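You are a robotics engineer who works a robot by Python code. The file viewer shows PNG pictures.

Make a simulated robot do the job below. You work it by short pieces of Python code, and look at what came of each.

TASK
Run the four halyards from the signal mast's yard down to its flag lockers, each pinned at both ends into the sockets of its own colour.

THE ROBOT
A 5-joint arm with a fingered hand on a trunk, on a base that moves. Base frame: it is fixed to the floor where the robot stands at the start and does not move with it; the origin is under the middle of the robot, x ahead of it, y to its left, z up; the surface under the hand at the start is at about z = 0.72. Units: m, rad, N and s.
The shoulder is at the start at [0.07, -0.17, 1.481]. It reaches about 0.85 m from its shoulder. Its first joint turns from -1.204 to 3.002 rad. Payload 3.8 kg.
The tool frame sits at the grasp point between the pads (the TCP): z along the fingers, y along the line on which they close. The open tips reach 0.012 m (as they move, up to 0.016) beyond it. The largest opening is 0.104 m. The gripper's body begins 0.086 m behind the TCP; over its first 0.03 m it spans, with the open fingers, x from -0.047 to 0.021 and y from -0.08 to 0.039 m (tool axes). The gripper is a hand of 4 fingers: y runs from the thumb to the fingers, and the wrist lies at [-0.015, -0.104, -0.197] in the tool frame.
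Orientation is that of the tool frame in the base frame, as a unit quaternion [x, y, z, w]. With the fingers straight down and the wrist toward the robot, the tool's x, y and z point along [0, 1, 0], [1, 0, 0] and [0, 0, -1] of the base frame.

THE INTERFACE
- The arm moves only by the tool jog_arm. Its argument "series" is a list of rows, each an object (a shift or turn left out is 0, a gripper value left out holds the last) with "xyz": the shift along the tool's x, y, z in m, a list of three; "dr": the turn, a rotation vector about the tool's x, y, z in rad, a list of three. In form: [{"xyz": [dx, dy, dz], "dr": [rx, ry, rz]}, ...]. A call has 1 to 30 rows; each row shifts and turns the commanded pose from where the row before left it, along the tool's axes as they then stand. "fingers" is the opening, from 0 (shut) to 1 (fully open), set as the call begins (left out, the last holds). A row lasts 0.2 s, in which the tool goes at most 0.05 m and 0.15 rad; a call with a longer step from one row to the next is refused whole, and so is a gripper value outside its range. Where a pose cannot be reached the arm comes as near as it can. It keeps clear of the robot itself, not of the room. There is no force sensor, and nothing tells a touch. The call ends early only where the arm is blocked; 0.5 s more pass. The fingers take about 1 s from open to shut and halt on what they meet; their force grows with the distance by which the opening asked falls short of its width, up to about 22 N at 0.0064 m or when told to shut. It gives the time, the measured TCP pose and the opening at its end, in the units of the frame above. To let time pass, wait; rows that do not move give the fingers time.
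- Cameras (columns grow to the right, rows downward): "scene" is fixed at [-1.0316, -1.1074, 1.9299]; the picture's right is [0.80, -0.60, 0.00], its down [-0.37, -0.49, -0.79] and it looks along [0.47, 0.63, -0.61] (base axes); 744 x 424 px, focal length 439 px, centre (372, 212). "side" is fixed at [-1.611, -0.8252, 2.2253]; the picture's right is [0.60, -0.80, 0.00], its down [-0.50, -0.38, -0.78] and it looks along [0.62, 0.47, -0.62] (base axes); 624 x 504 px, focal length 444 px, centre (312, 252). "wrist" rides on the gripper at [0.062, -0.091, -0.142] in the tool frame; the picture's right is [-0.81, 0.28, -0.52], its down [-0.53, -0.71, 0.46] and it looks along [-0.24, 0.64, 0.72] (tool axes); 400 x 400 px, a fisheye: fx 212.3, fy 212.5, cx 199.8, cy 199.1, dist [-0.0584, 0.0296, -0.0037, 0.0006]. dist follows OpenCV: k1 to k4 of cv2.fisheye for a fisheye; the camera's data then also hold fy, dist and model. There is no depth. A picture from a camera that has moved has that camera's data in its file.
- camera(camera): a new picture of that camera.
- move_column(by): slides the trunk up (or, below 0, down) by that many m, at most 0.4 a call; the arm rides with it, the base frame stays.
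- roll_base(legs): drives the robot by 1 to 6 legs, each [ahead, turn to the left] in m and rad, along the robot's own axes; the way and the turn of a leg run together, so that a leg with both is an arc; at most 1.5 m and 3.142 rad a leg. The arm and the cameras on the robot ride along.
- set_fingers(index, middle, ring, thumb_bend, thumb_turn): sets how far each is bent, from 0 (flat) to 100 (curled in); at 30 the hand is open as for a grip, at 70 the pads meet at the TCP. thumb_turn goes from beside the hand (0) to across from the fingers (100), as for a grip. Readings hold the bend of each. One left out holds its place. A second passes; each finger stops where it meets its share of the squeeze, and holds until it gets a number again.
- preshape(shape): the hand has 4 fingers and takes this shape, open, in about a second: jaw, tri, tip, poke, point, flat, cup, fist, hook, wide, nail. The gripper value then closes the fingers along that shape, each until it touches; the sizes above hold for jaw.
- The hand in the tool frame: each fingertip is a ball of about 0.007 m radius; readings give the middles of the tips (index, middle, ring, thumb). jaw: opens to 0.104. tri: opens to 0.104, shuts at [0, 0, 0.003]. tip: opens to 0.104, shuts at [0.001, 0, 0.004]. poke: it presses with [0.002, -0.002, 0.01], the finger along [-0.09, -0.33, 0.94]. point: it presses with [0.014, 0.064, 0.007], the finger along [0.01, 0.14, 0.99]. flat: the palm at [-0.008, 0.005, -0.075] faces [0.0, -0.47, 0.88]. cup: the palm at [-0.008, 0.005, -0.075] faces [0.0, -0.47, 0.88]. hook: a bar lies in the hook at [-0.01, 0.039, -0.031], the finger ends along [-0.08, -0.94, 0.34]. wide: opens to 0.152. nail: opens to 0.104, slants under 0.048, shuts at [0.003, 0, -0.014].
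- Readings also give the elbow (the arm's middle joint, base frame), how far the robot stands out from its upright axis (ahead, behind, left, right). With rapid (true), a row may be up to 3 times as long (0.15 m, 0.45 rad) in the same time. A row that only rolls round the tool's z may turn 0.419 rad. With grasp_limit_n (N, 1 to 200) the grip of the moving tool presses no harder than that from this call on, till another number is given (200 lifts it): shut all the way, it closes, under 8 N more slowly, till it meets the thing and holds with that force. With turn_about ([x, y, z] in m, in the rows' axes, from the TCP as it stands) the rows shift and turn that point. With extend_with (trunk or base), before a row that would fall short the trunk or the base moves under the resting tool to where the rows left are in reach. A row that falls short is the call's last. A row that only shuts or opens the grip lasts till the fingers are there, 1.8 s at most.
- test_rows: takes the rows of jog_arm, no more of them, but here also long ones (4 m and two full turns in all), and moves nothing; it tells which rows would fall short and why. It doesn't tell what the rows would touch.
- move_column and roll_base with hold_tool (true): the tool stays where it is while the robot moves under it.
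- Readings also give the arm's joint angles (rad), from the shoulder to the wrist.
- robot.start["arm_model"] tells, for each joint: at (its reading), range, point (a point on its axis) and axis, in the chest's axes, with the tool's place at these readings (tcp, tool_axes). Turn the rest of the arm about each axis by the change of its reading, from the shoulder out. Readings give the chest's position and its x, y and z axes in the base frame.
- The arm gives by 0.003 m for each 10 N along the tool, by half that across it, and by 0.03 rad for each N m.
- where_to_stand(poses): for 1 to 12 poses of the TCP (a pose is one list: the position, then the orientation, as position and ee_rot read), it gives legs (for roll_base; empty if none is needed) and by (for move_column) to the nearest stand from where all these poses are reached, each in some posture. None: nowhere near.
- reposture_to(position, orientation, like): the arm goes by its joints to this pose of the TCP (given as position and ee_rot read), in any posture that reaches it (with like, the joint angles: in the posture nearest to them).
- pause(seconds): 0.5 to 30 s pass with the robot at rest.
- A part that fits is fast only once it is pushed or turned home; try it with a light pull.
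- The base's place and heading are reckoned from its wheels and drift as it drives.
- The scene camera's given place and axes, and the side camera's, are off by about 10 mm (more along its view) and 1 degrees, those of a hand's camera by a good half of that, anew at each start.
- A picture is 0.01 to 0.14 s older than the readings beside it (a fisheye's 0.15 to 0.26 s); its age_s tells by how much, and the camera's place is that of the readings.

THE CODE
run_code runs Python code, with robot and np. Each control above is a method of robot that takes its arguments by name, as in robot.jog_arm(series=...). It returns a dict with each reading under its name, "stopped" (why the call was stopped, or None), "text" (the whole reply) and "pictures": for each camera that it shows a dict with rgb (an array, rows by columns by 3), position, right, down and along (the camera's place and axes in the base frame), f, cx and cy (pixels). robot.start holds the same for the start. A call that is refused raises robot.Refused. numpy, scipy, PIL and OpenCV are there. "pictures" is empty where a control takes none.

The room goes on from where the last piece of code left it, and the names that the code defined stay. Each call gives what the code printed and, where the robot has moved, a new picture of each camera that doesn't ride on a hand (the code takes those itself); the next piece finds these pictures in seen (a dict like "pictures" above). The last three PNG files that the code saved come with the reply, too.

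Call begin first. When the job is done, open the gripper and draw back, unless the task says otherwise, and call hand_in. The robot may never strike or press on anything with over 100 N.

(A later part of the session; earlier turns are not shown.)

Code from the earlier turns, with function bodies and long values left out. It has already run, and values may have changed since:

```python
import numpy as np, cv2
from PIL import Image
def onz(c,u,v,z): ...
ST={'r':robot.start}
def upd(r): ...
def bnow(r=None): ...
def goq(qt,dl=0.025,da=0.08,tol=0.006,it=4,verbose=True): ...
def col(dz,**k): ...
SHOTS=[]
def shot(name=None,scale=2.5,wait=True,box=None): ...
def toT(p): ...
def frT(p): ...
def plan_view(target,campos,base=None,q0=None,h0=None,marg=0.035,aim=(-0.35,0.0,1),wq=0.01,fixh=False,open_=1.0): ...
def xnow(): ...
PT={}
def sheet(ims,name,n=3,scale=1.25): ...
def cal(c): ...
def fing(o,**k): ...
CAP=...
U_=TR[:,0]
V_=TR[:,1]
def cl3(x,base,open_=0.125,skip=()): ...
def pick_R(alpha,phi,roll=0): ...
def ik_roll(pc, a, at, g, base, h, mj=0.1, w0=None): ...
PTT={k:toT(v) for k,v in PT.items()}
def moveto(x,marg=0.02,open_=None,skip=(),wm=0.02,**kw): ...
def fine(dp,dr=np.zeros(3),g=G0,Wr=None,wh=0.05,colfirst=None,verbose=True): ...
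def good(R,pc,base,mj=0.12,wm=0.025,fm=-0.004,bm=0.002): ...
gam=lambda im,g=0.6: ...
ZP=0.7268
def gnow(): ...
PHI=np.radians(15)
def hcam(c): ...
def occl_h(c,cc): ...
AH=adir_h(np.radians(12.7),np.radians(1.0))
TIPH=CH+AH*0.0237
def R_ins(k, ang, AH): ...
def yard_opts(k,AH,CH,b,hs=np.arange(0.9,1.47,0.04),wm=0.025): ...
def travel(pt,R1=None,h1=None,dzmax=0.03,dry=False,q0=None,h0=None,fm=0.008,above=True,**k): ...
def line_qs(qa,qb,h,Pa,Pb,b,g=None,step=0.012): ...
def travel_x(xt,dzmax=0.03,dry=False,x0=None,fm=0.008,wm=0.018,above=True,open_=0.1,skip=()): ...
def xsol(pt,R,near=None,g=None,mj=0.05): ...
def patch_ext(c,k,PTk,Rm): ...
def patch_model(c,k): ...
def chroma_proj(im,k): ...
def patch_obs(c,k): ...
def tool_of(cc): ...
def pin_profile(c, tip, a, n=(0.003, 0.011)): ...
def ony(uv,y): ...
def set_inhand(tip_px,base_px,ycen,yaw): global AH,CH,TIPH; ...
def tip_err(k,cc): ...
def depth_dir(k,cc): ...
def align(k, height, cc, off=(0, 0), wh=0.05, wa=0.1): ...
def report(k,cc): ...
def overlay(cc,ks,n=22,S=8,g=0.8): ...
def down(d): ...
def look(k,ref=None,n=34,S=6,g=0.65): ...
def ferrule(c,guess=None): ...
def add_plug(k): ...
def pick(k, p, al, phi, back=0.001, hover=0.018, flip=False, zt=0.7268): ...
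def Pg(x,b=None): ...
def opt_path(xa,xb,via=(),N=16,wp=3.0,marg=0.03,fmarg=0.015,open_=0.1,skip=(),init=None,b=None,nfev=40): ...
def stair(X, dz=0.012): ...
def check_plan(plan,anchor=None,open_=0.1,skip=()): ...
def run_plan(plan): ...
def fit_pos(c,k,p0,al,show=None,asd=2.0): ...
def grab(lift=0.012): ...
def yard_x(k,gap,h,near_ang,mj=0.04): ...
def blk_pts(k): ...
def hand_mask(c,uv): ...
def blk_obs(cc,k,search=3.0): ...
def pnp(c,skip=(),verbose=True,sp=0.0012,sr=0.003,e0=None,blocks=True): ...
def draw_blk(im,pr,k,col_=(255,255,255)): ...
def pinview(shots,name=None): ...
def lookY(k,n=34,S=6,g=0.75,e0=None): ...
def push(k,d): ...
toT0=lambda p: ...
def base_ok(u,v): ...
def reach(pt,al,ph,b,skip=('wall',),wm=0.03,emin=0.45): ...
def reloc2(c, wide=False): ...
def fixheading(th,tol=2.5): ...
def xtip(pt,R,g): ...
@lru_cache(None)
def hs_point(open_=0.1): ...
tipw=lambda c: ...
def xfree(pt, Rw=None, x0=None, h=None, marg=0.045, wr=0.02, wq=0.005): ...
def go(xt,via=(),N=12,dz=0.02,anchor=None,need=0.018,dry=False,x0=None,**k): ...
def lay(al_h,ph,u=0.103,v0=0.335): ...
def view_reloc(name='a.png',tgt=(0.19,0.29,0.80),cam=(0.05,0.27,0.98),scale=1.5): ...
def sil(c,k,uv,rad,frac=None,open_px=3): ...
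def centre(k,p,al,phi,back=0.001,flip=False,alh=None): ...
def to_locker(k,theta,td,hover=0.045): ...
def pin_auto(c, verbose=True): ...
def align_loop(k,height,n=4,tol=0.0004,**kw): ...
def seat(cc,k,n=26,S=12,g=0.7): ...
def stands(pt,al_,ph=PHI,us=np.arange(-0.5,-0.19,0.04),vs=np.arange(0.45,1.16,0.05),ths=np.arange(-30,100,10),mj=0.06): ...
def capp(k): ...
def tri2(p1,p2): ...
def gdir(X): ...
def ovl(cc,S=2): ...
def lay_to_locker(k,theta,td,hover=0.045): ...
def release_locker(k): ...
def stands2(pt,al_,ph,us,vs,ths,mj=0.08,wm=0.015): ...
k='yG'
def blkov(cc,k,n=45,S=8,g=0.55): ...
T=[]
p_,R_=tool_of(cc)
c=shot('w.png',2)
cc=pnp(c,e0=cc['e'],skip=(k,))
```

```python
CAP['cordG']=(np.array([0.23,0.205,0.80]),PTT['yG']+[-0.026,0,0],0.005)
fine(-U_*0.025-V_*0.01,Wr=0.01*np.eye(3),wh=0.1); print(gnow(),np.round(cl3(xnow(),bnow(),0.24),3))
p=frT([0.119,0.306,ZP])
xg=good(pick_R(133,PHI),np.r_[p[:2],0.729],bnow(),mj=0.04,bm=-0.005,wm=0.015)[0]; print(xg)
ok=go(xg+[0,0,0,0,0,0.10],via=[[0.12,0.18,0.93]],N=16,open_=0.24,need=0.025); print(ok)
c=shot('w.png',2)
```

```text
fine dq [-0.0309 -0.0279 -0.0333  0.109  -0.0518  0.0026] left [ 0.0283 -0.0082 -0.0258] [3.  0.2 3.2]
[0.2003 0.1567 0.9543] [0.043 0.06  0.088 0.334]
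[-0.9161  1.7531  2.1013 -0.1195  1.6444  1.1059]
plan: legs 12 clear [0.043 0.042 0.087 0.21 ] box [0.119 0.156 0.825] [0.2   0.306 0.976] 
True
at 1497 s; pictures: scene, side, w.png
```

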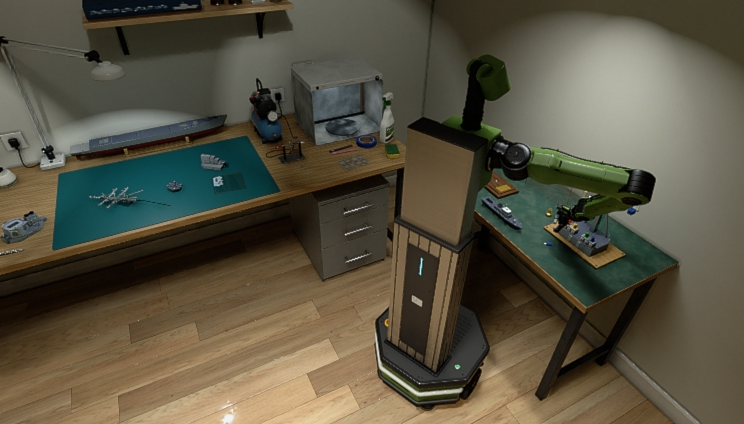

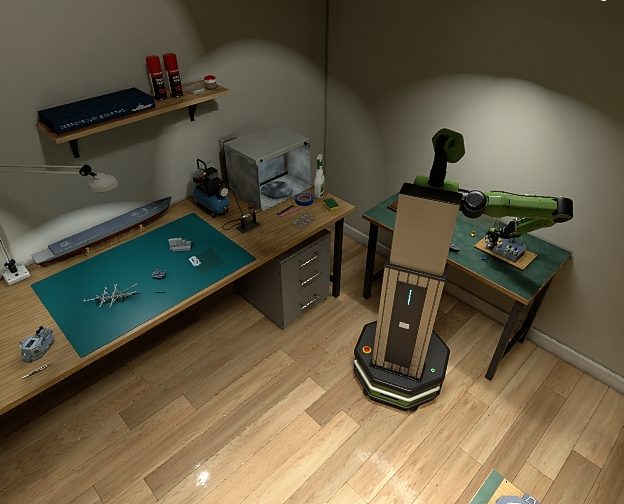

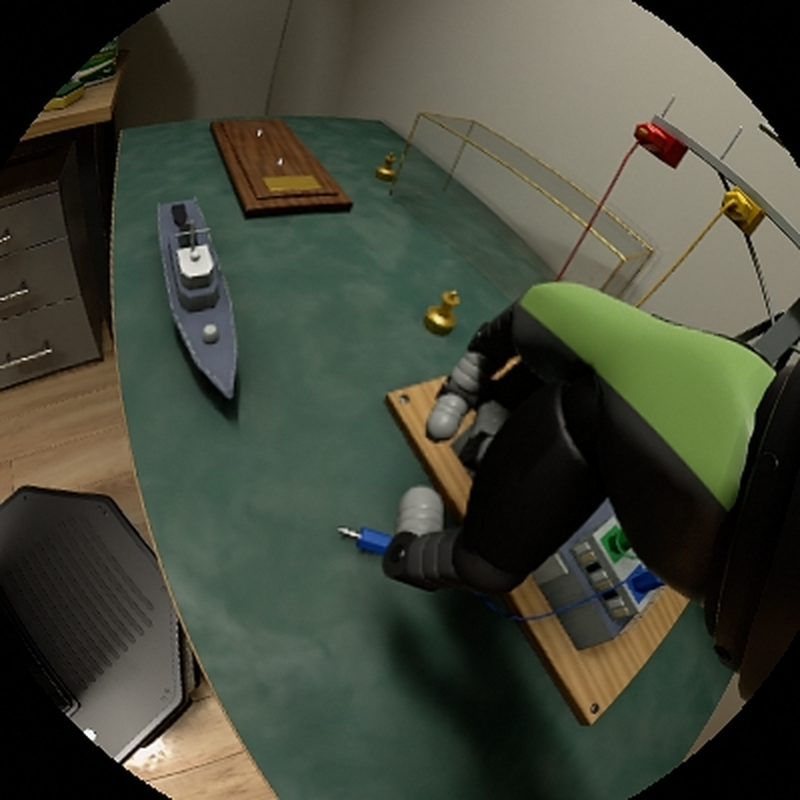

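```python
cc=cal(c); a_=onz(cc,338/2,529/2,ZP); b_=onz(cc,376/2,542/2,ZP); d_=toT(a_)-toT(b_); al=np.degrees(np.arctan2(d_[1],d_[0])); print(toT(b_),al)
p=b_; col(-0.08); T=[]; p,c=centre('B',p,al,PHI,back=0.001); sheet(T,'fit.png',3,1)
```

```text
[0.1207 0.302  0.7269] 136.5903785372015
plug [0.1212 0.3044 0.7269] alpha 142.3 hand minus plug [-2.8  2.3 23. ]
plug [0.1198 0.3045 0.7269] alpha 142.3 hand minus plug [1.7 0.1 8.9]
at 1502 s; pictures: scene, side, fit.png
```

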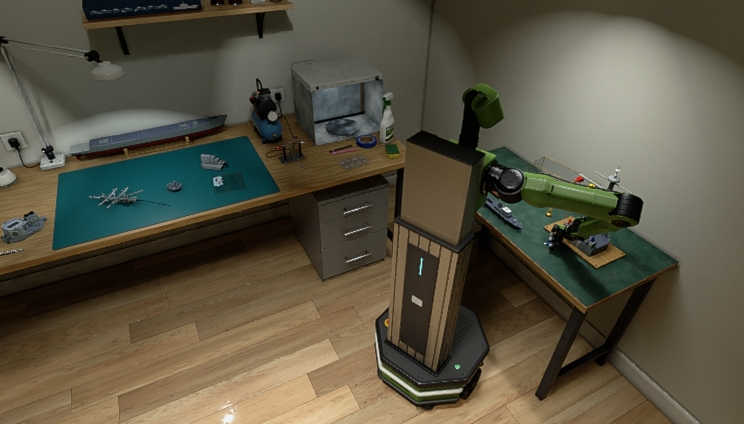

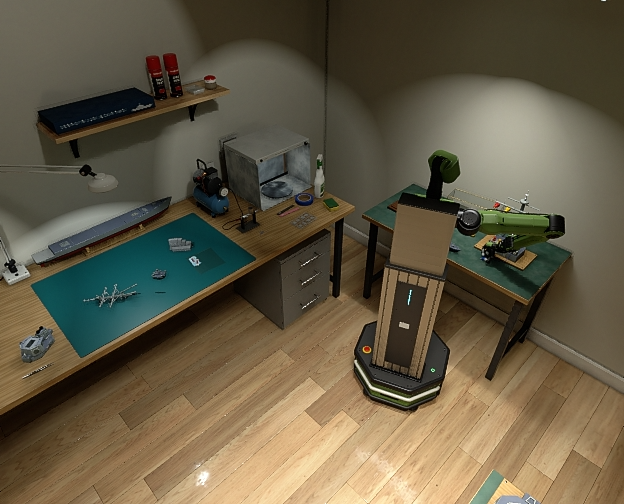

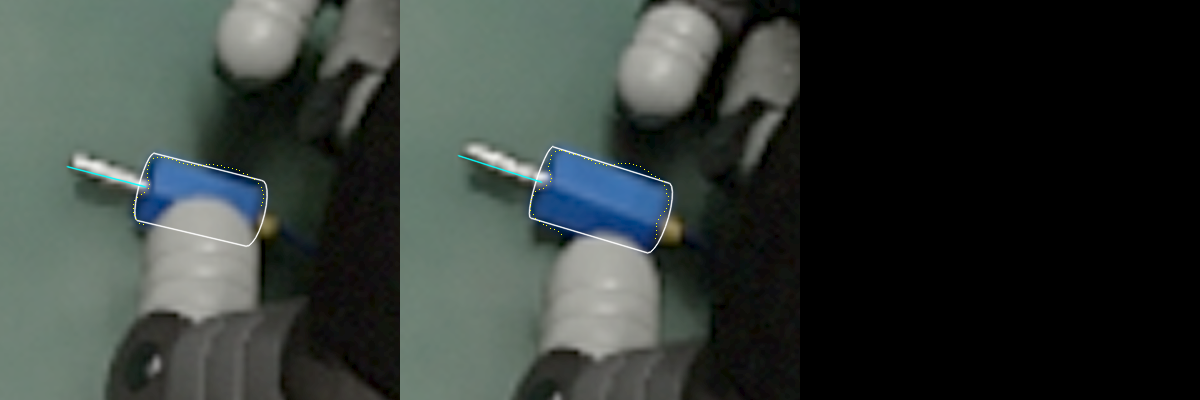

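```python
T=[]; p,c=centre('B',p,139,PHI,back=0.001); ok=grab(); print(ok); sheet(T[-4:],'fit.png',4,0.9); print(ST['r']['width'])
if ok:
    col(0.08); c=shot(); t0,ax,nr=pinview([c],'pin.png'); k='yB'
    for h in (1.20,1.22,1.24,1.26,1.28,1.30):
        s=''
        for g in (0.06,0.05,0.04,0.025,0.012,0.0,-0.016):
            o=[t for t in ik_roll(PT[k]-g*U_,U_,AH,TIPH,bnow(),h,mj=0.04) if 50<t[0]<130]
            s+=' | %2.0f: '%(g*1000)+','.join('%d(%.0f)'%(t[0],1000*min(cl3(t[1],bnow(),0.1)[1:3])) for t in o)
        print(h,s)
```

```text
plug [0.1199 0.3046 0.7269] alpha 143.7 hand minus plug [ 1.6 -0.1  8.8]
plug [0.1212 0.3043 0.7269] alpha 145.1 hand minus plug [ 1.1 -1.6 10.4]
touch w 0.0251 tips [ 0.0023  0.02   -0.0142  0.0014 -0.0194 -0.0147] g [0.1216 0.3026 0.7275] 0.7265 h 1.1043
shut w 0.0096 tips [ 0.0042  0.0109 -0.013   0.0033 -0.0131 -0.0158] g [0.1217 0.3014 0.7269] 0.7266 h 1.1033
up w 0.0067 tips [ 0.0043  0.0094 -0.0141  0.0029 -0.013  -0.0153] g [0.1221 0.3023 0.7469] 0.7462 h 1.1225
True
0.0067
1.2  | 60:  | 50: 129(71) | 40: 122(67) | 25: 115(56) | 12: 109(43) |  0: 105(31) | -16: 99(16)
1.22  | 60: 122(81) | 50: 118(76) | 40: 114(71) | 25: 108(56) | 12: 103(43) |  0: 99(31) | -16: 94(16)
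1.24  | 60: 114(84) | 50: 110(79) | 40: 107(71) | 25: 102(56) | 12: 98(43) |  0: 94(31) | -16: 89(16)
1.26  | 60: 107(87) | 50: 104(81) | 40: 101(71) | 25: 96(56) | 12: 93(43) |  0: 89(32) | -16: 84(17)
1.28  | 60: 100(90) | 50: 98(81) | 40: 95(71) | 25: 91(56) | 12: 87(43) |  0: 84(32) | -16: 79(17)
1.3  | 60: 94(91) | 50: 92(81) | 40: 89(71) | 25: 85(56) | 12: 82(43) |  0: 79(32) | -16: 74(17)
at 1513 s; pictures: scene, side, fit.png, pin.png
```

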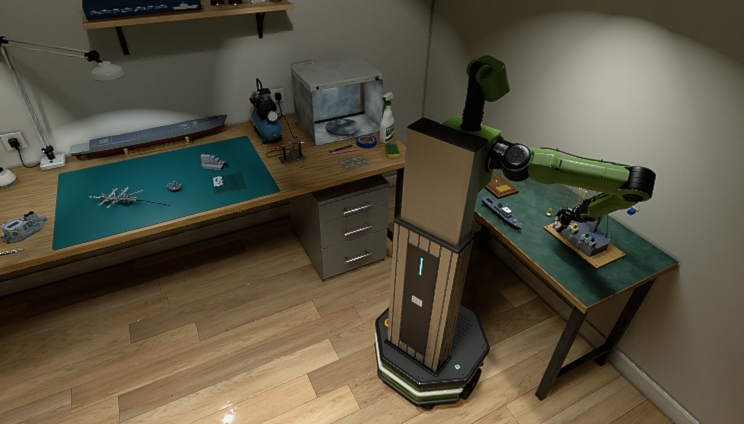

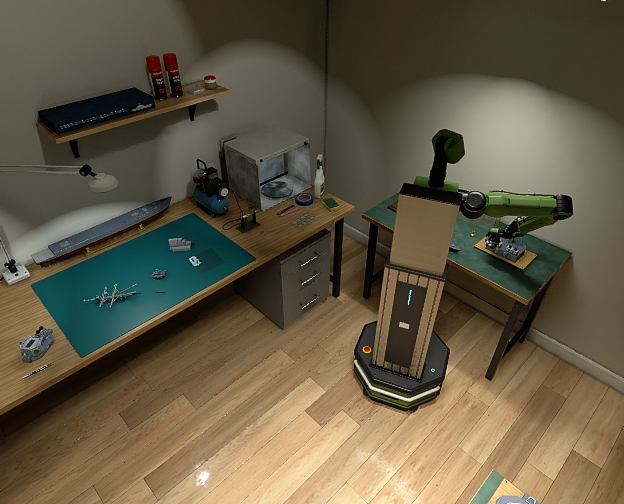

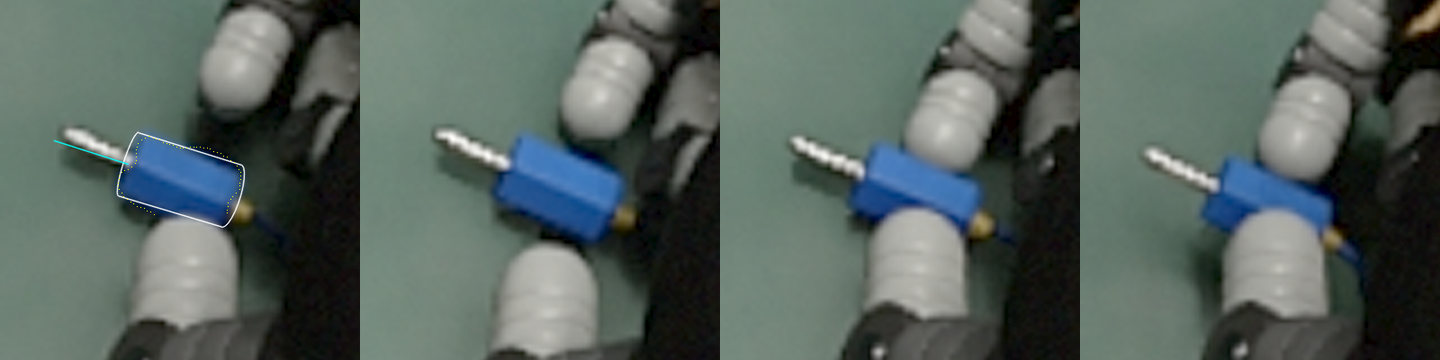

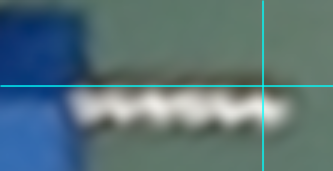

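```python
set_inhand(t0+2.4*ax+1.5*nr,t0-14.1*ax+1.4*nr,-0.002,1.0)
xy=yard_x(k,0.05,1.26,104)[1]; print(xy, np.round(cl3(xy,bnow(),0.1),3), toT(Pg(xy)))
X=opt_path(xnow(),xy,via=[[0.115,0.24,0.885],[0.135,0.165,0.935]],N=24); pl=stair(X,0.015); cm,PP=check_plan(pl,PTT['lB']+[0,0,0.025])
if cm[:3].min()>0.02 and np.linalg.norm(PP-PTT['lB']-[0,0,0.025],axis=1).max()<0.185:
    print(run_plan(pl)); goq(xy[:5]); fing(0,grasp_limit_n=20); upd(robot.pause(seconds=3))
    c=shot('w.png',2); t0,ax,nr=pinview([c],'pin.png'); print(ST['r']['width'],c['tips'][[0,3]]*1000); cc=pnp(c); r_=report(k,cc)
```

```text
in hand: tip [26.48 -1.59 -3.2 ] phi 12.2 yaw 1.0 centre [ 3.51 -2.   -8.15]
[-0.7917  1.4293  1.1888  1.2509 -2.2493  1.26  ] [0.067 0.082 0.128 0.33 ] [0.1932 0.1312 0.9569]
plan: legs 14 clear [0.067 0.037 0.083 0.223] box [0.116 0.131 0.822] [0.193 0.302 0.963] max reach of cord 0.163
True
0.0055 [[  3.8   9.4 -13.3]
 [  2.9 -13.  -15.3]]
 pnp [] {'yB': 20} edge rms 0.35 e [-1.   0.1 -1.2 -1.   0.4  0.9  0. ]
 tip: gap 49.6  depth -0.54  across 0.88 mm | tilt depth 0.1 across 0.4 deg
at 1547 s; pictures: scene, side, w.png, pin.png
```

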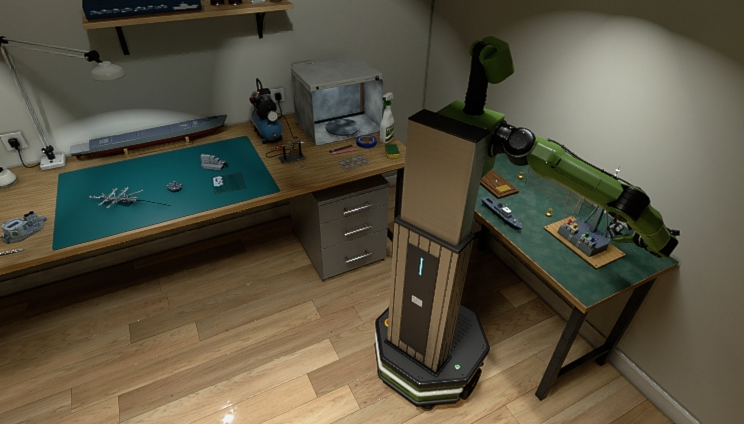

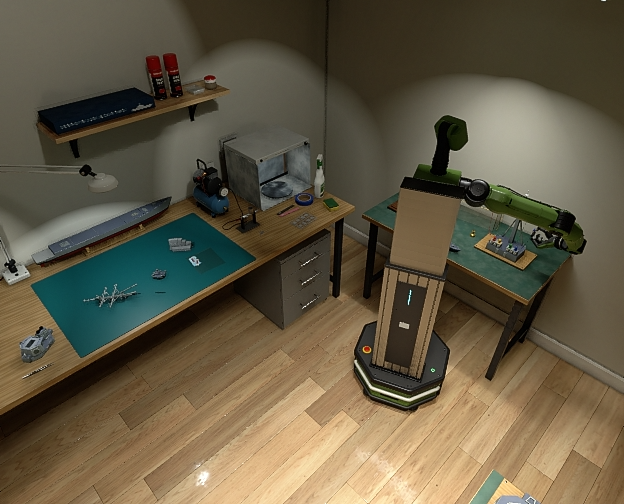

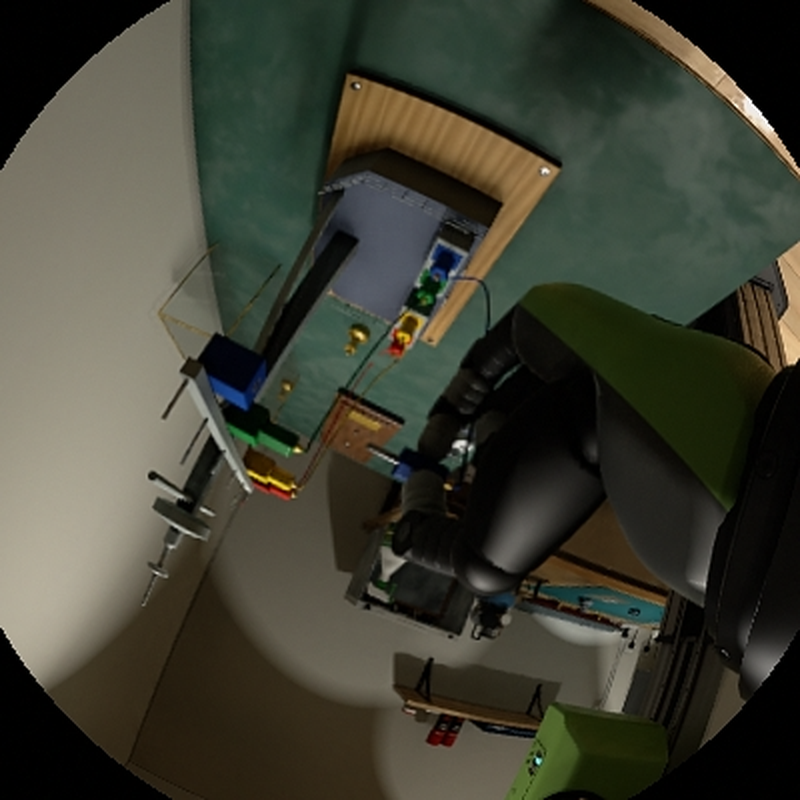

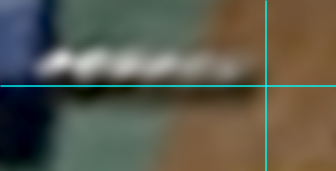

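```python
set_inhand(t0-0.1*ax-0.8*nr,t0-16.6*ax-0.8*nr,-0.002,1.0)
T=[]
for g in (0.03,0.016,0.008,0.004,0.004):
    align(k,g,cc,wh=3); cc,r_=lookY(k,e0=cc['e'],S=7,g=0.65); print(cc['e']*1000)
sheet([blkov(cc,k)],'ins.png',1,1); t0,ax,nr=pinview(SHOTS[-3:],'pin.png')
```

```text
in hand: tip [26.11 -1.59 -2.09] phi 12.1 yaw 1.0 centre [ 3.14 -2.   -7.04]
  fine dq [-0.0263  0.0764  0.0054 -0.0775  0.0209 -0.    ] left [-0.011   0.0035  0.0108] [-6.   0.9 -0. ]
 tip: gap 31.3  depth -0.17  across 0.46 mm | tilt depth 0.1 across -0.1 deg
[-1.2595  0.3627 -0.1454 -0.0579  0.1982  1.2042  0.0285]
  fine dq [-0.0205  0.0596  0.0036 -0.0595  0.0125 -0.    ] left [-0.0084  0.0025  0.0079] [-4.6  0.7 -0. ]
 tip: gap 15.6  depth -1.04  across -0.70 mm | tilt depth -0.1 across -0.4 deg
[-0.1815 -0.1301 -0.3674 -0.3892  0.2044  0.138   0.011 ]
  fine dq [-0.0116  0.0327  0.0035 -0.0301  0.0029 -0.    ] left [-0.0044  0.0012  0.004 ] [-2.4  0.4 -0. ]
 tip: gap 7.9  depth 1.33  across -0.73 mm | tilt depth 0.1 across 0.1 deg
[-1.3216 -0.0754 -0.3059 -0.279   0.6737  0.7492 -0.0649]
  fine dq [-0.0005  0.0105 -0.0036 -0.0065  0.007  -0.    ] left [-0.0013  0.0004  0.001 ] [-0.7  0.1 -0. ]
 tip: gap 3.4  depth 0.23  across 0.99 mm | tilt depth -0.0 across 0.6 deg
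[-1.3544 -0.2173 -0.6733 -0.6792  0.6255  0.8028 -0.0058]
  fine dq [-0.0011 -0.0016 -0.0011  0.0028  0.0081  0.    ] left [ 0.0003 -0.0001 -0.0003] [ 0.2 -0.   0. ]
 tip: gap 4.4  depth -0.44  across -0.42 mm | tilt depth -0.1 across -0.4 deg
[-0.8215 -0.4431 -1.3059 -1.1721  0.4556  0.5862  0.0273]
at 1554 s; pictures: scene, side, ins.png, pin.png
```

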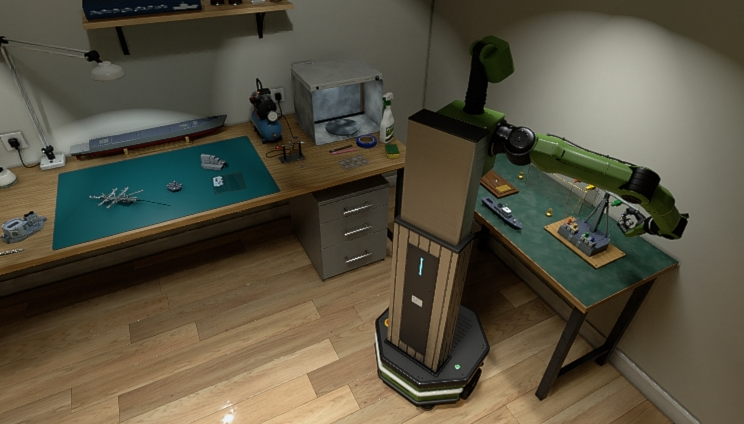

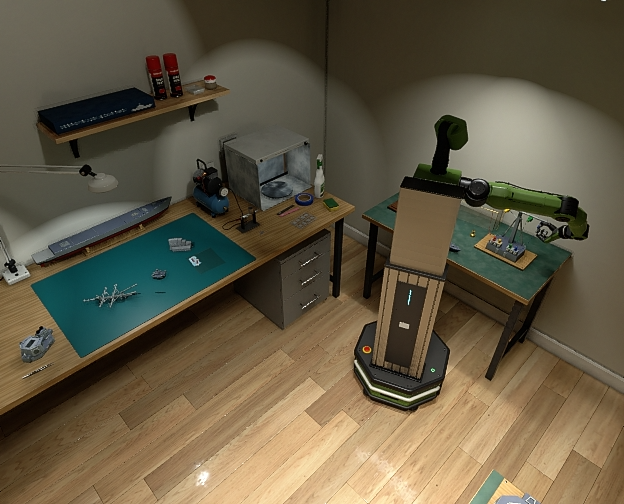

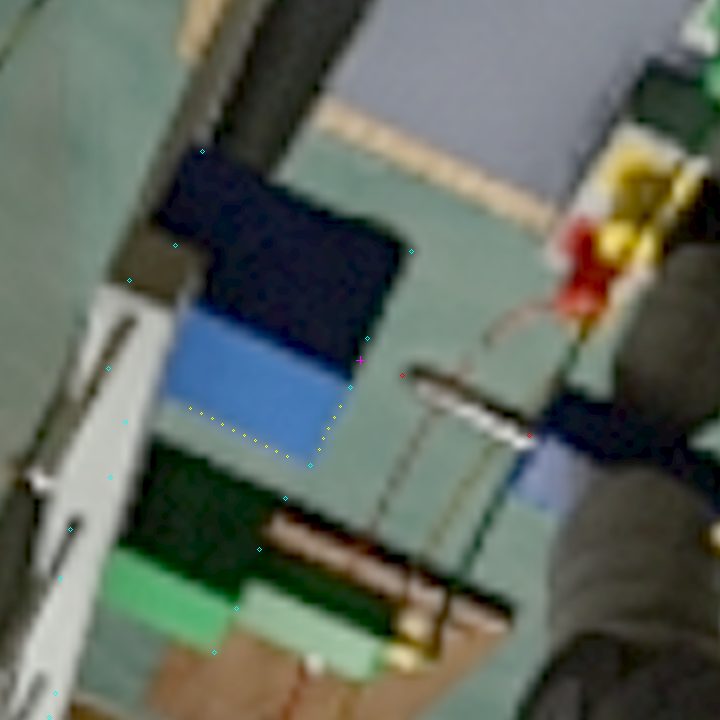

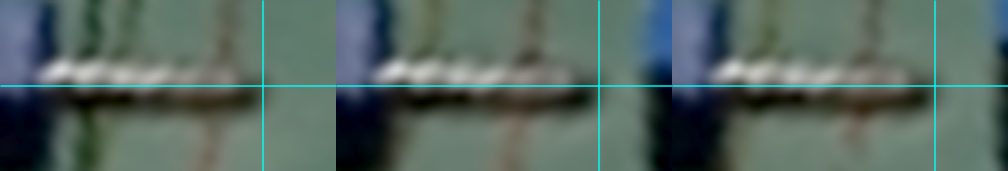

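```python
T=[]
for d in (0.0035,0.002,0.002):
    push(k,d); cc,r_=lookY(k,e0=cc['e'],S=7,g=0.6); print(SHOTS[-1]['tips'][[0,3]].ravel()*1000)
sheet(T,'ins.png',3,1)
```

```text
tip: gap 0.5  depth 0.25  across -0.56 mm | tilt depth 0.0 across -0.2 deg
[  3.8   9.4 -13.3   2.9 -13.  -15.3]
 tip: gap -2.0  depth -0.50  across -0.03 mm | tilt depth 0.0 across -0.2 deg
[  3.8   9.4 -13.3   2.9 -13.  -15.3]
 tip: gap -5.9  depth -0.54  across 0.23 mm | tilt depth -0.3 across -0.4 deg
[  4.3   8.6 -12.8   3.5 -12.9 -14. ]
at 1558 s; pictures: scene, side, ins.png
```

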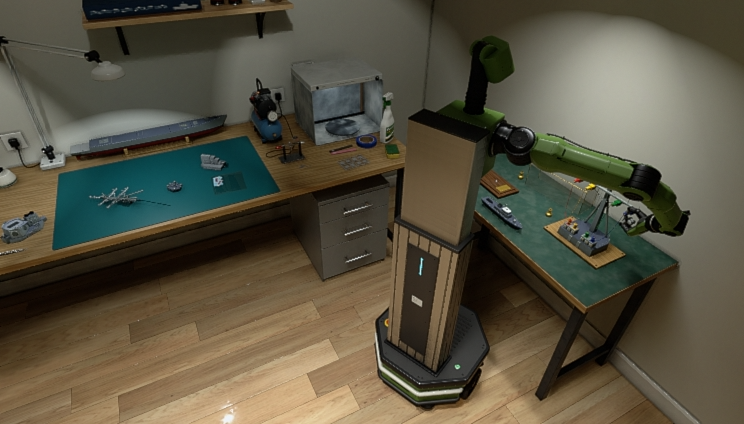

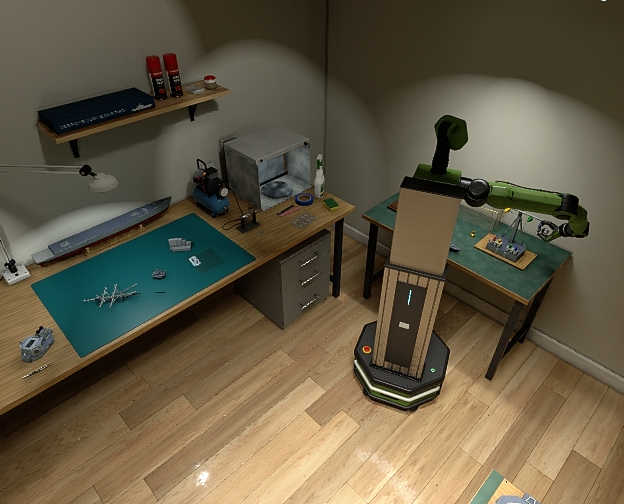

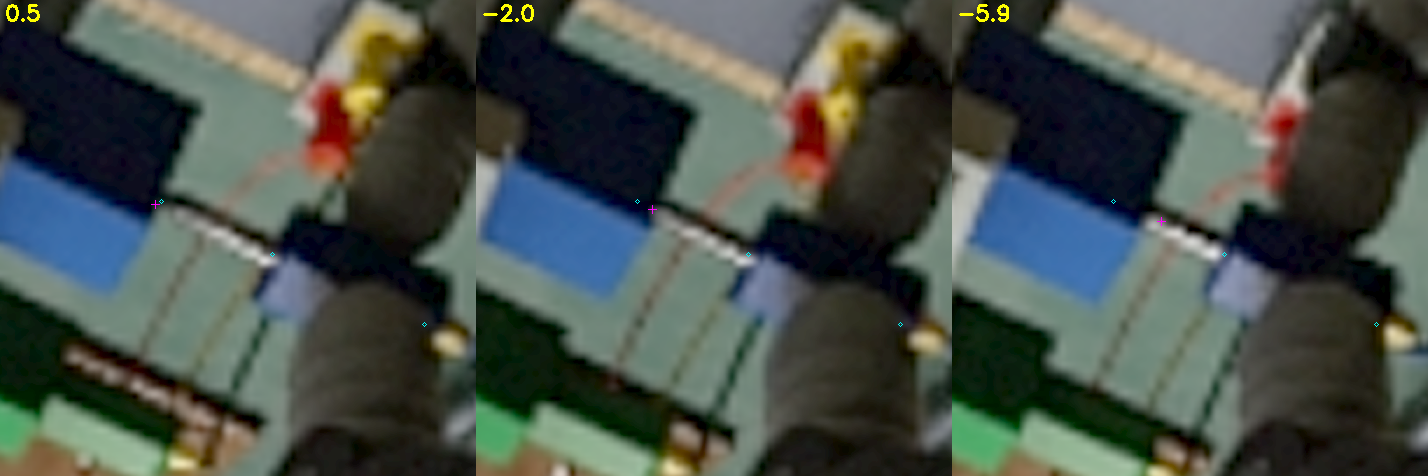

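```python
T=[]
for d in (0.003,0.003,0.003,0.003,0.002):
    push(k,d); cc,r_=lookY(k,e0=None,S=7,g=0.6); print(SHOTS[-1]['tips'][[0,3]].ravel()*1000)
sheet(T,'ins.png',3,1)
```

```text
tip: gap -7.5  depth -0.74  across 0.69 mm | tilt depth 0.1 across -0.6 deg
[  4.5   8.8 -13.    3.3 -13.3 -14.3]
 tip: gap -8.9  depth -0.35  across 0.27 mm | tilt depth -0.2 across -0.4 deg
[  4.3   8.8 -12.7   1.9 -13.2 -14.7]
 tip: gap -11.4  depth -0.42  across 0.18 mm | tilt depth -0.1 across -0.3 deg
[  3.4   8.9 -12.7   1.9 -13.2 -14.7]
 tip: gap -14.4  depth -1.43  across 0.03 mm | tilt depth -0.1 across -0.3 deg
[  3.4   8.9 -12.7   1.9 -13.2 -14.7]
 tip: gap -16.0  depth 0.34  across 0.25 mm | tilt depth -0.2 across -0.2 deg
[  3.4   8.9 -12.7   1.9 -13.2 -14.7]
at 1564 s; pictures: scene, side, ins.png
```

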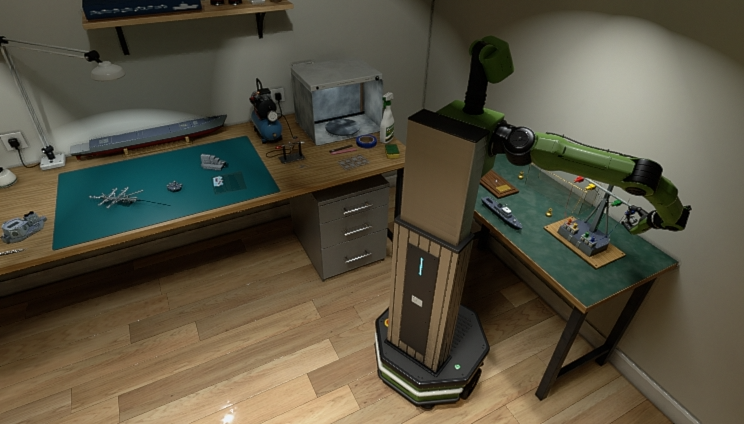

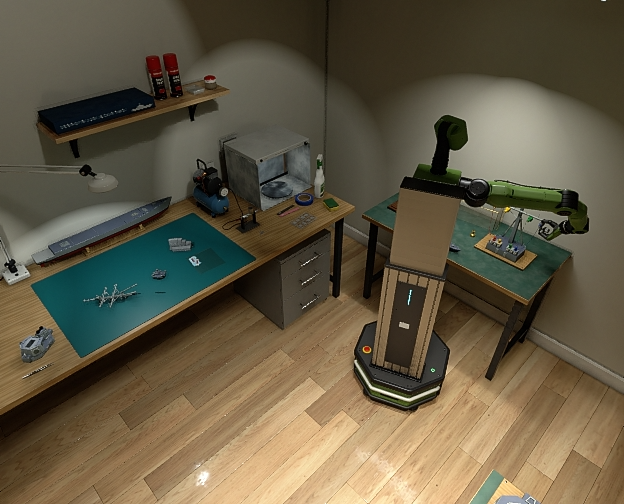

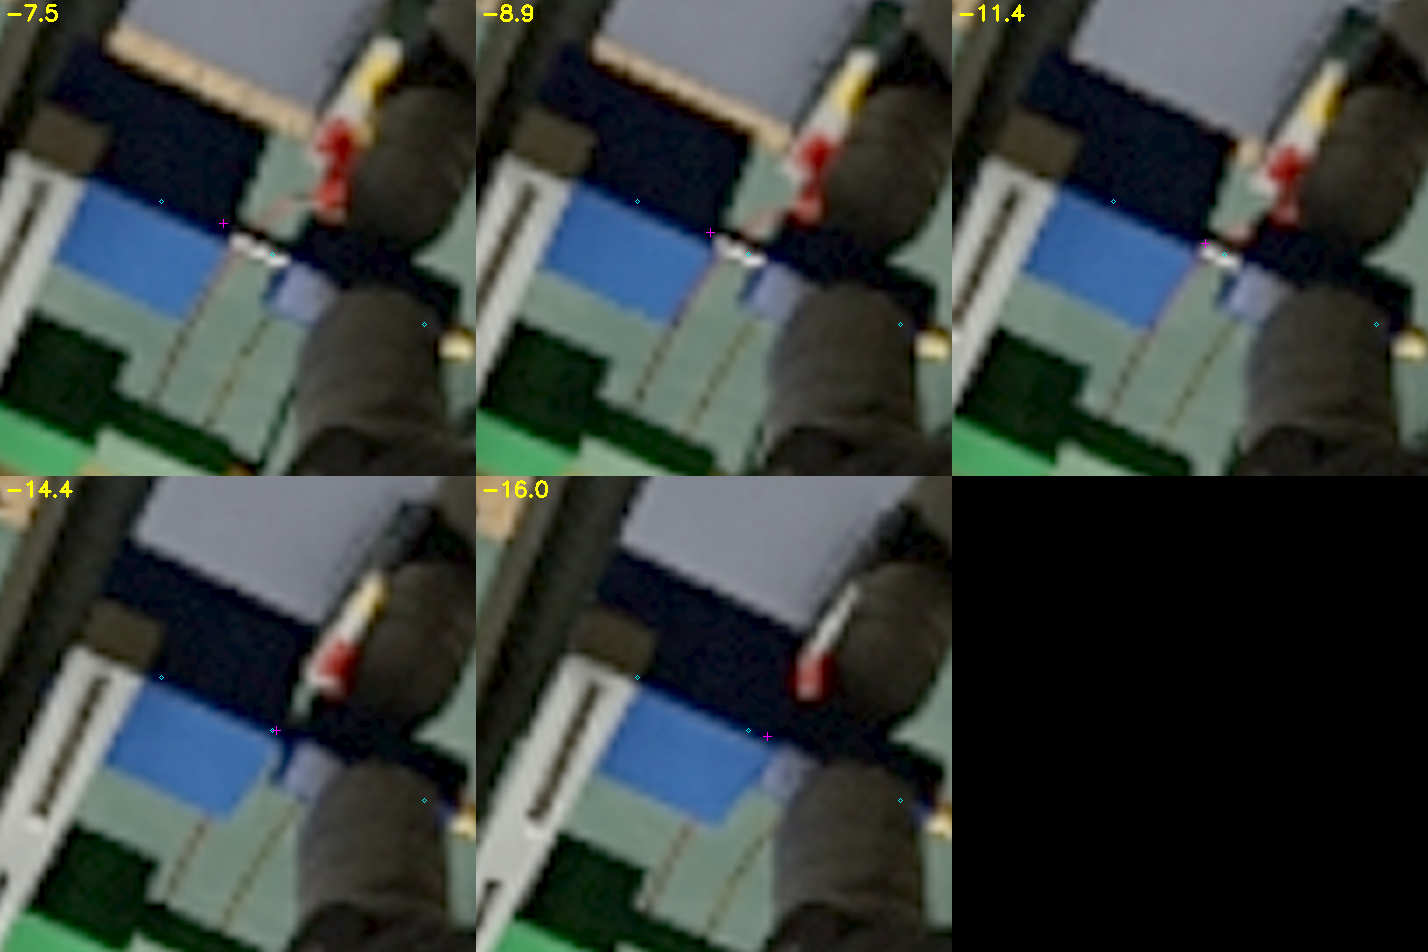

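```python
T=[]
for d in (0.002,0.0015,-0.005,-0.003,-0.002):
    push(k,d); cc,r_=lookY(k,e0=None,S=7,g=0.6); print(d,SHOTS[-1]['tips'][[0,3]].ravel()*1000)
sheet(T,'ins.png',3,1)
```

```text
tip: gap -17.5  depth -0.08  across 0.10 mm | tilt depth -0.2 across -0.4 deg
0.002 [  3.4   8.9 -12.7   2.  -12.5 -14.3]
 tip: gap -17.0  depth 0.53  across 0.19 mm | tilt depth -0.2 across -0.5 deg
0.0015 [  3.5   8.9 -13.4   2.  -12.5 -14.3]
 tip: gap -16.8  depth -0.20  across 0.42 mm | tilt depth -0.0 across -0.4 deg
-0.005 [  3.5   8.9 -13.4   2.  -12.5 -14.3]
 tip: gap -16.0  depth -1.41  across 0.68 mm | tilt depth 0.0 across -0.5 deg
-0.003 [  4.6   9.  -12.2   3.7 -12.3 -14.3]
 tip: gap -14.1  depth -1.22  across 0.95 mm | tilt depth -0.1 across -0.1 deg
-0.002 [  3.5   8.7 -12.5   4.8 -12.7 -14. ]
at 1568 s; pictures: scene, side, ins.png
```

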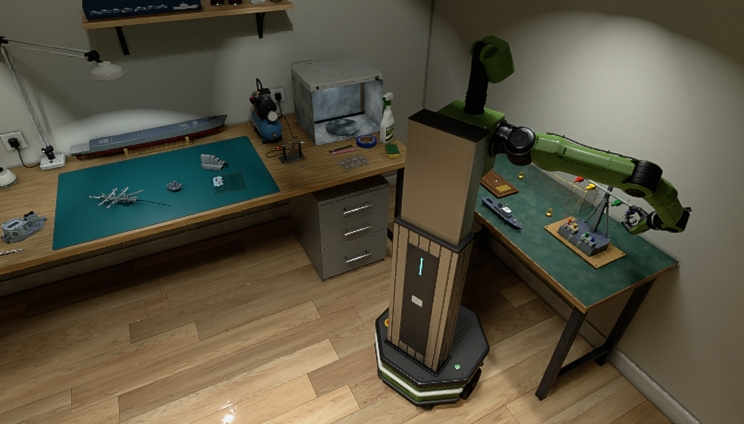

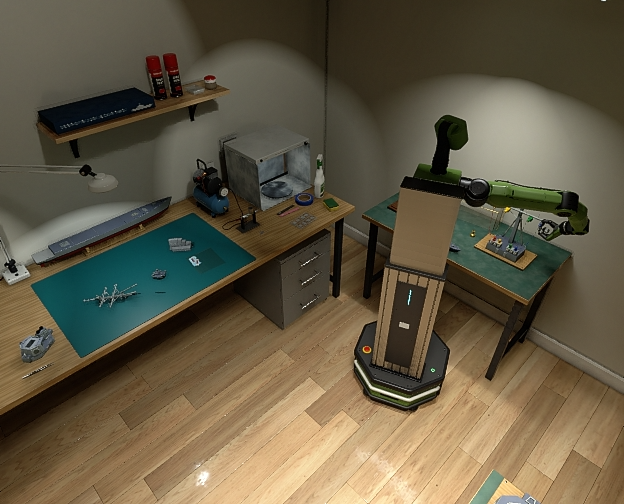

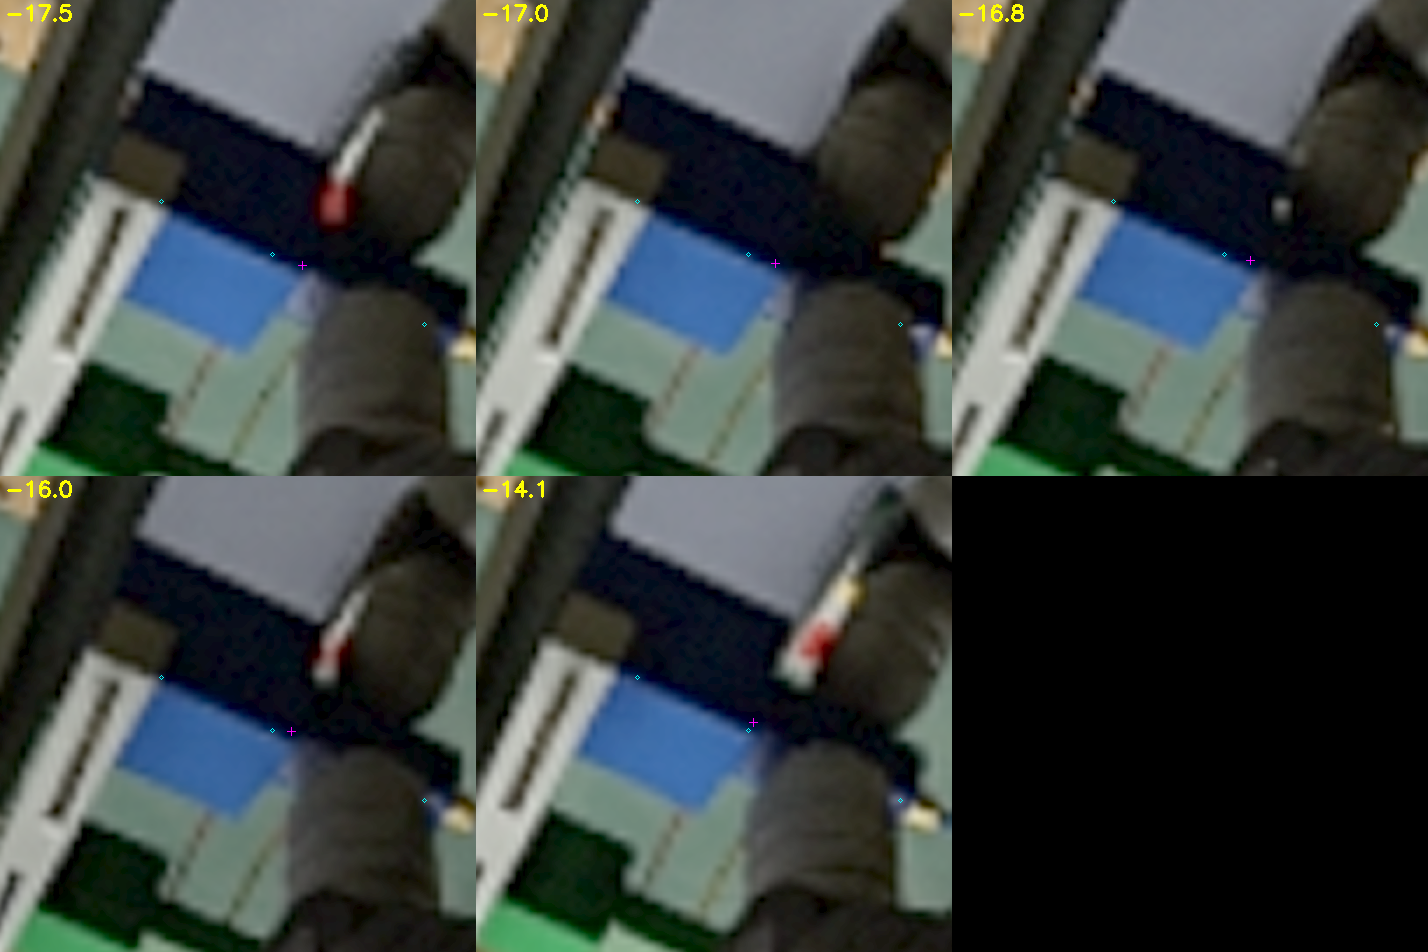

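```python
push(k,0.004); push(k,0.004); push(k,-0.004); fing(0.24,grasp_limit_n=5); T=[]; cc,r_=lookY(k,e0=None,S=7,g=0.55)
p_,R_=tool_of(cc); fine(-R_[:,2]*0.02-U_*0.006,Wr=0.02*np.eye(3),wh=1)
fine(-U_*0.025-V_*0.003,Wr=0.02*np.eye(3),wh=1)
c=shot('w.png',2); cc=pnp(c); add_plug(k); CAP['cordB']=(np.array([0.225,0.18,0.80]),PTT['yB']+[-0.026,0,0],0.006)
sheet([seat(cc,'yB',g=0.55),seat(cc,'yG',g=0.55)],'ins.png',2,1); print(gnow())
```

```text
tip: gap -14.9  depth -0.61  across 0.04 mm | tilt depth -0.1 across -0.4 deg
  fine dq [-0.0125 -0.0233 -0.0674  0.0905 -0.0297  0.    ] left [ 0.0378 -0.0158 -0.0334] [1.1 0.1 0.9]
  fine dq [-0.0155 -0.0327 -0.0209  0.1042 -0.0476  0.0001] left [ 0.1156 -0.0617 -0.1068] [3.7 0.5 3.2]
 pnp [] {'yB': 16} edge rms 0.29 e [-0.7 -0.2 -1.6 -1.3  0.8  0.4  0.3]
[0.2214 0.1068 0.9602]
at 1575 s; pictures: scene, side, w.png, ins.png
```

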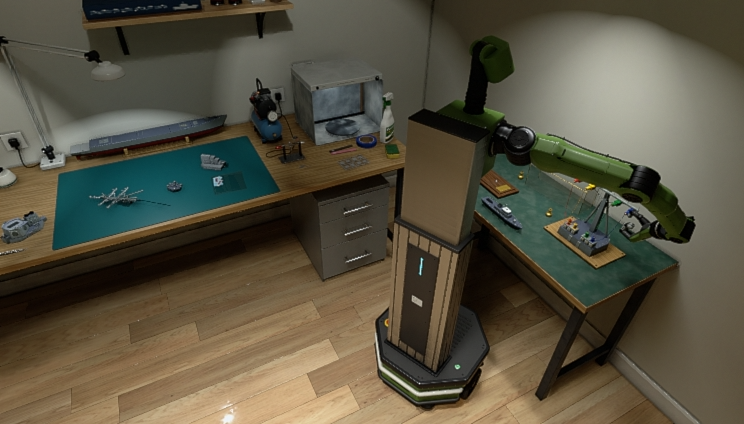

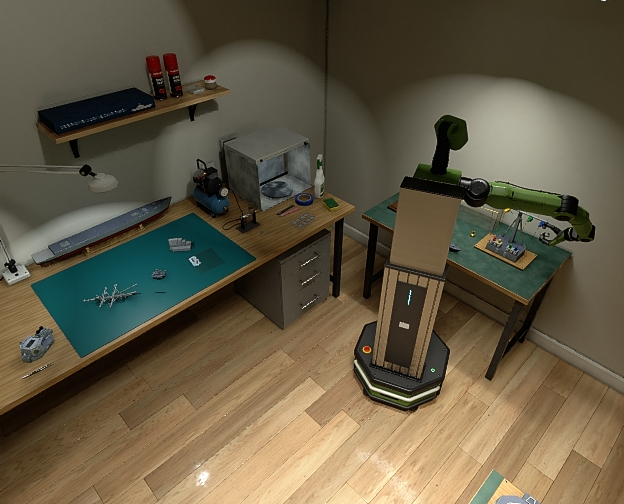

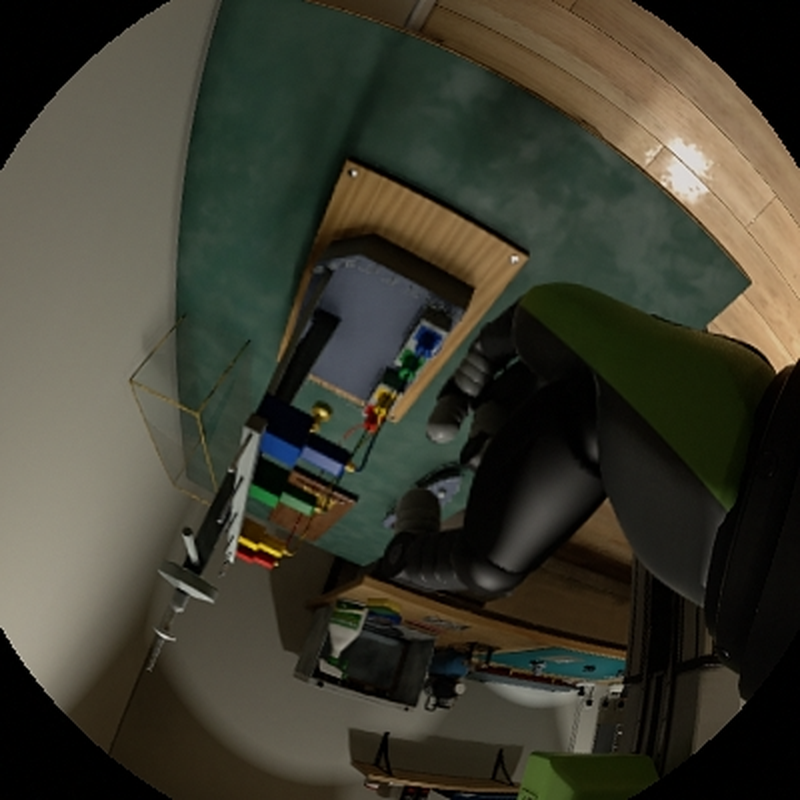

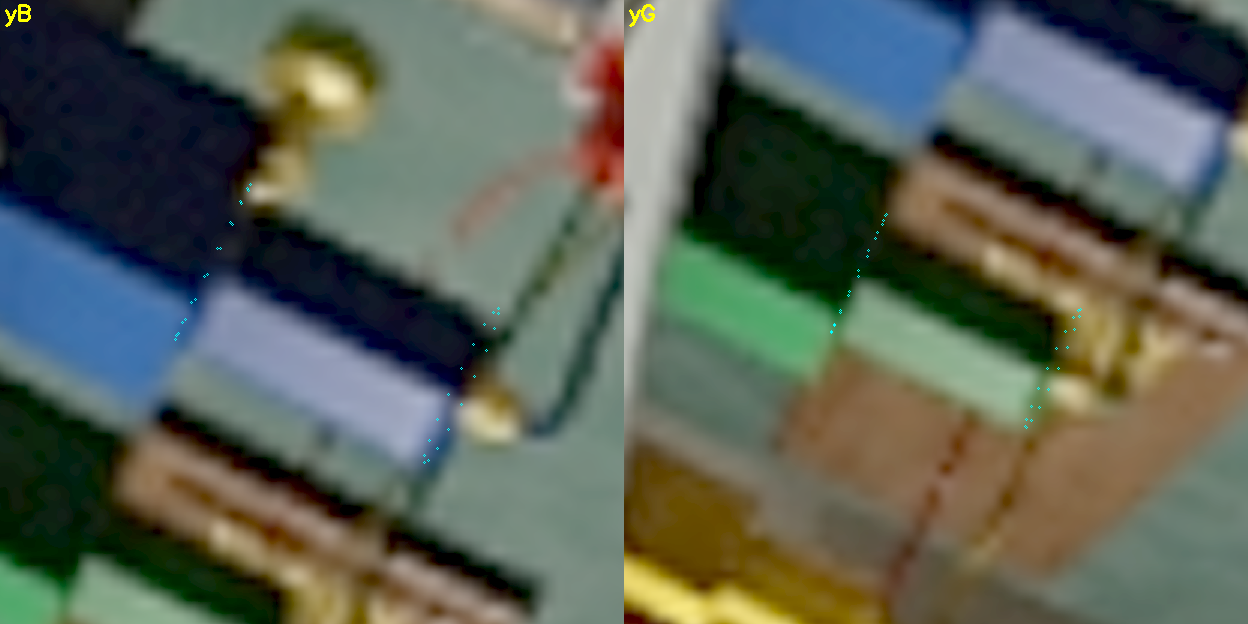

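```python
fine(-U_*0.03-V_*0.01,Wr=0.01*np.eye(3),wh=0.1); print(gnow(),np.round(cl3(xnow(),bnow(),0.24),3))
x=plan_view(frT([0.23,0.257,0.875]),frT([0.02,0.25,0.93]),aim=(-0.45,-0.3,1),q0=[-0.6,0.8,1.5,0.1,2.0],marg=0.06,wq=0.01,open_=0.24)
if moveto(x,marg=0.04):
    c=shot(); cc=cal(c); Image.fromarray(cv2.resize(gam(c['rgb'],0.7),None,fx=3,fy=3,interpolation=cv2.INTER_CUBIC)).save('w.png')
```

```text
fine dq [-0.0312 -0.0392 -0.0329  0.11   -0.06    0.0027] left [ 0.0261 -0.0147 -0.0268] [3.5 0.5 2.9]
[0.1913 0.095  0.9597] [0.053 0.07  0.143 0.334]
view q [-0.4188  0.2853  1.2129  0.2229  2.2827  1.4327] cam [0.0223 0.2399 0.9503] tcp [0.1122 0.3129 0.817 ] dist 0.222 aimerr 6 (0.0599, 'table', 27)
at 1596 s; pictures: scene, side, w.png
```

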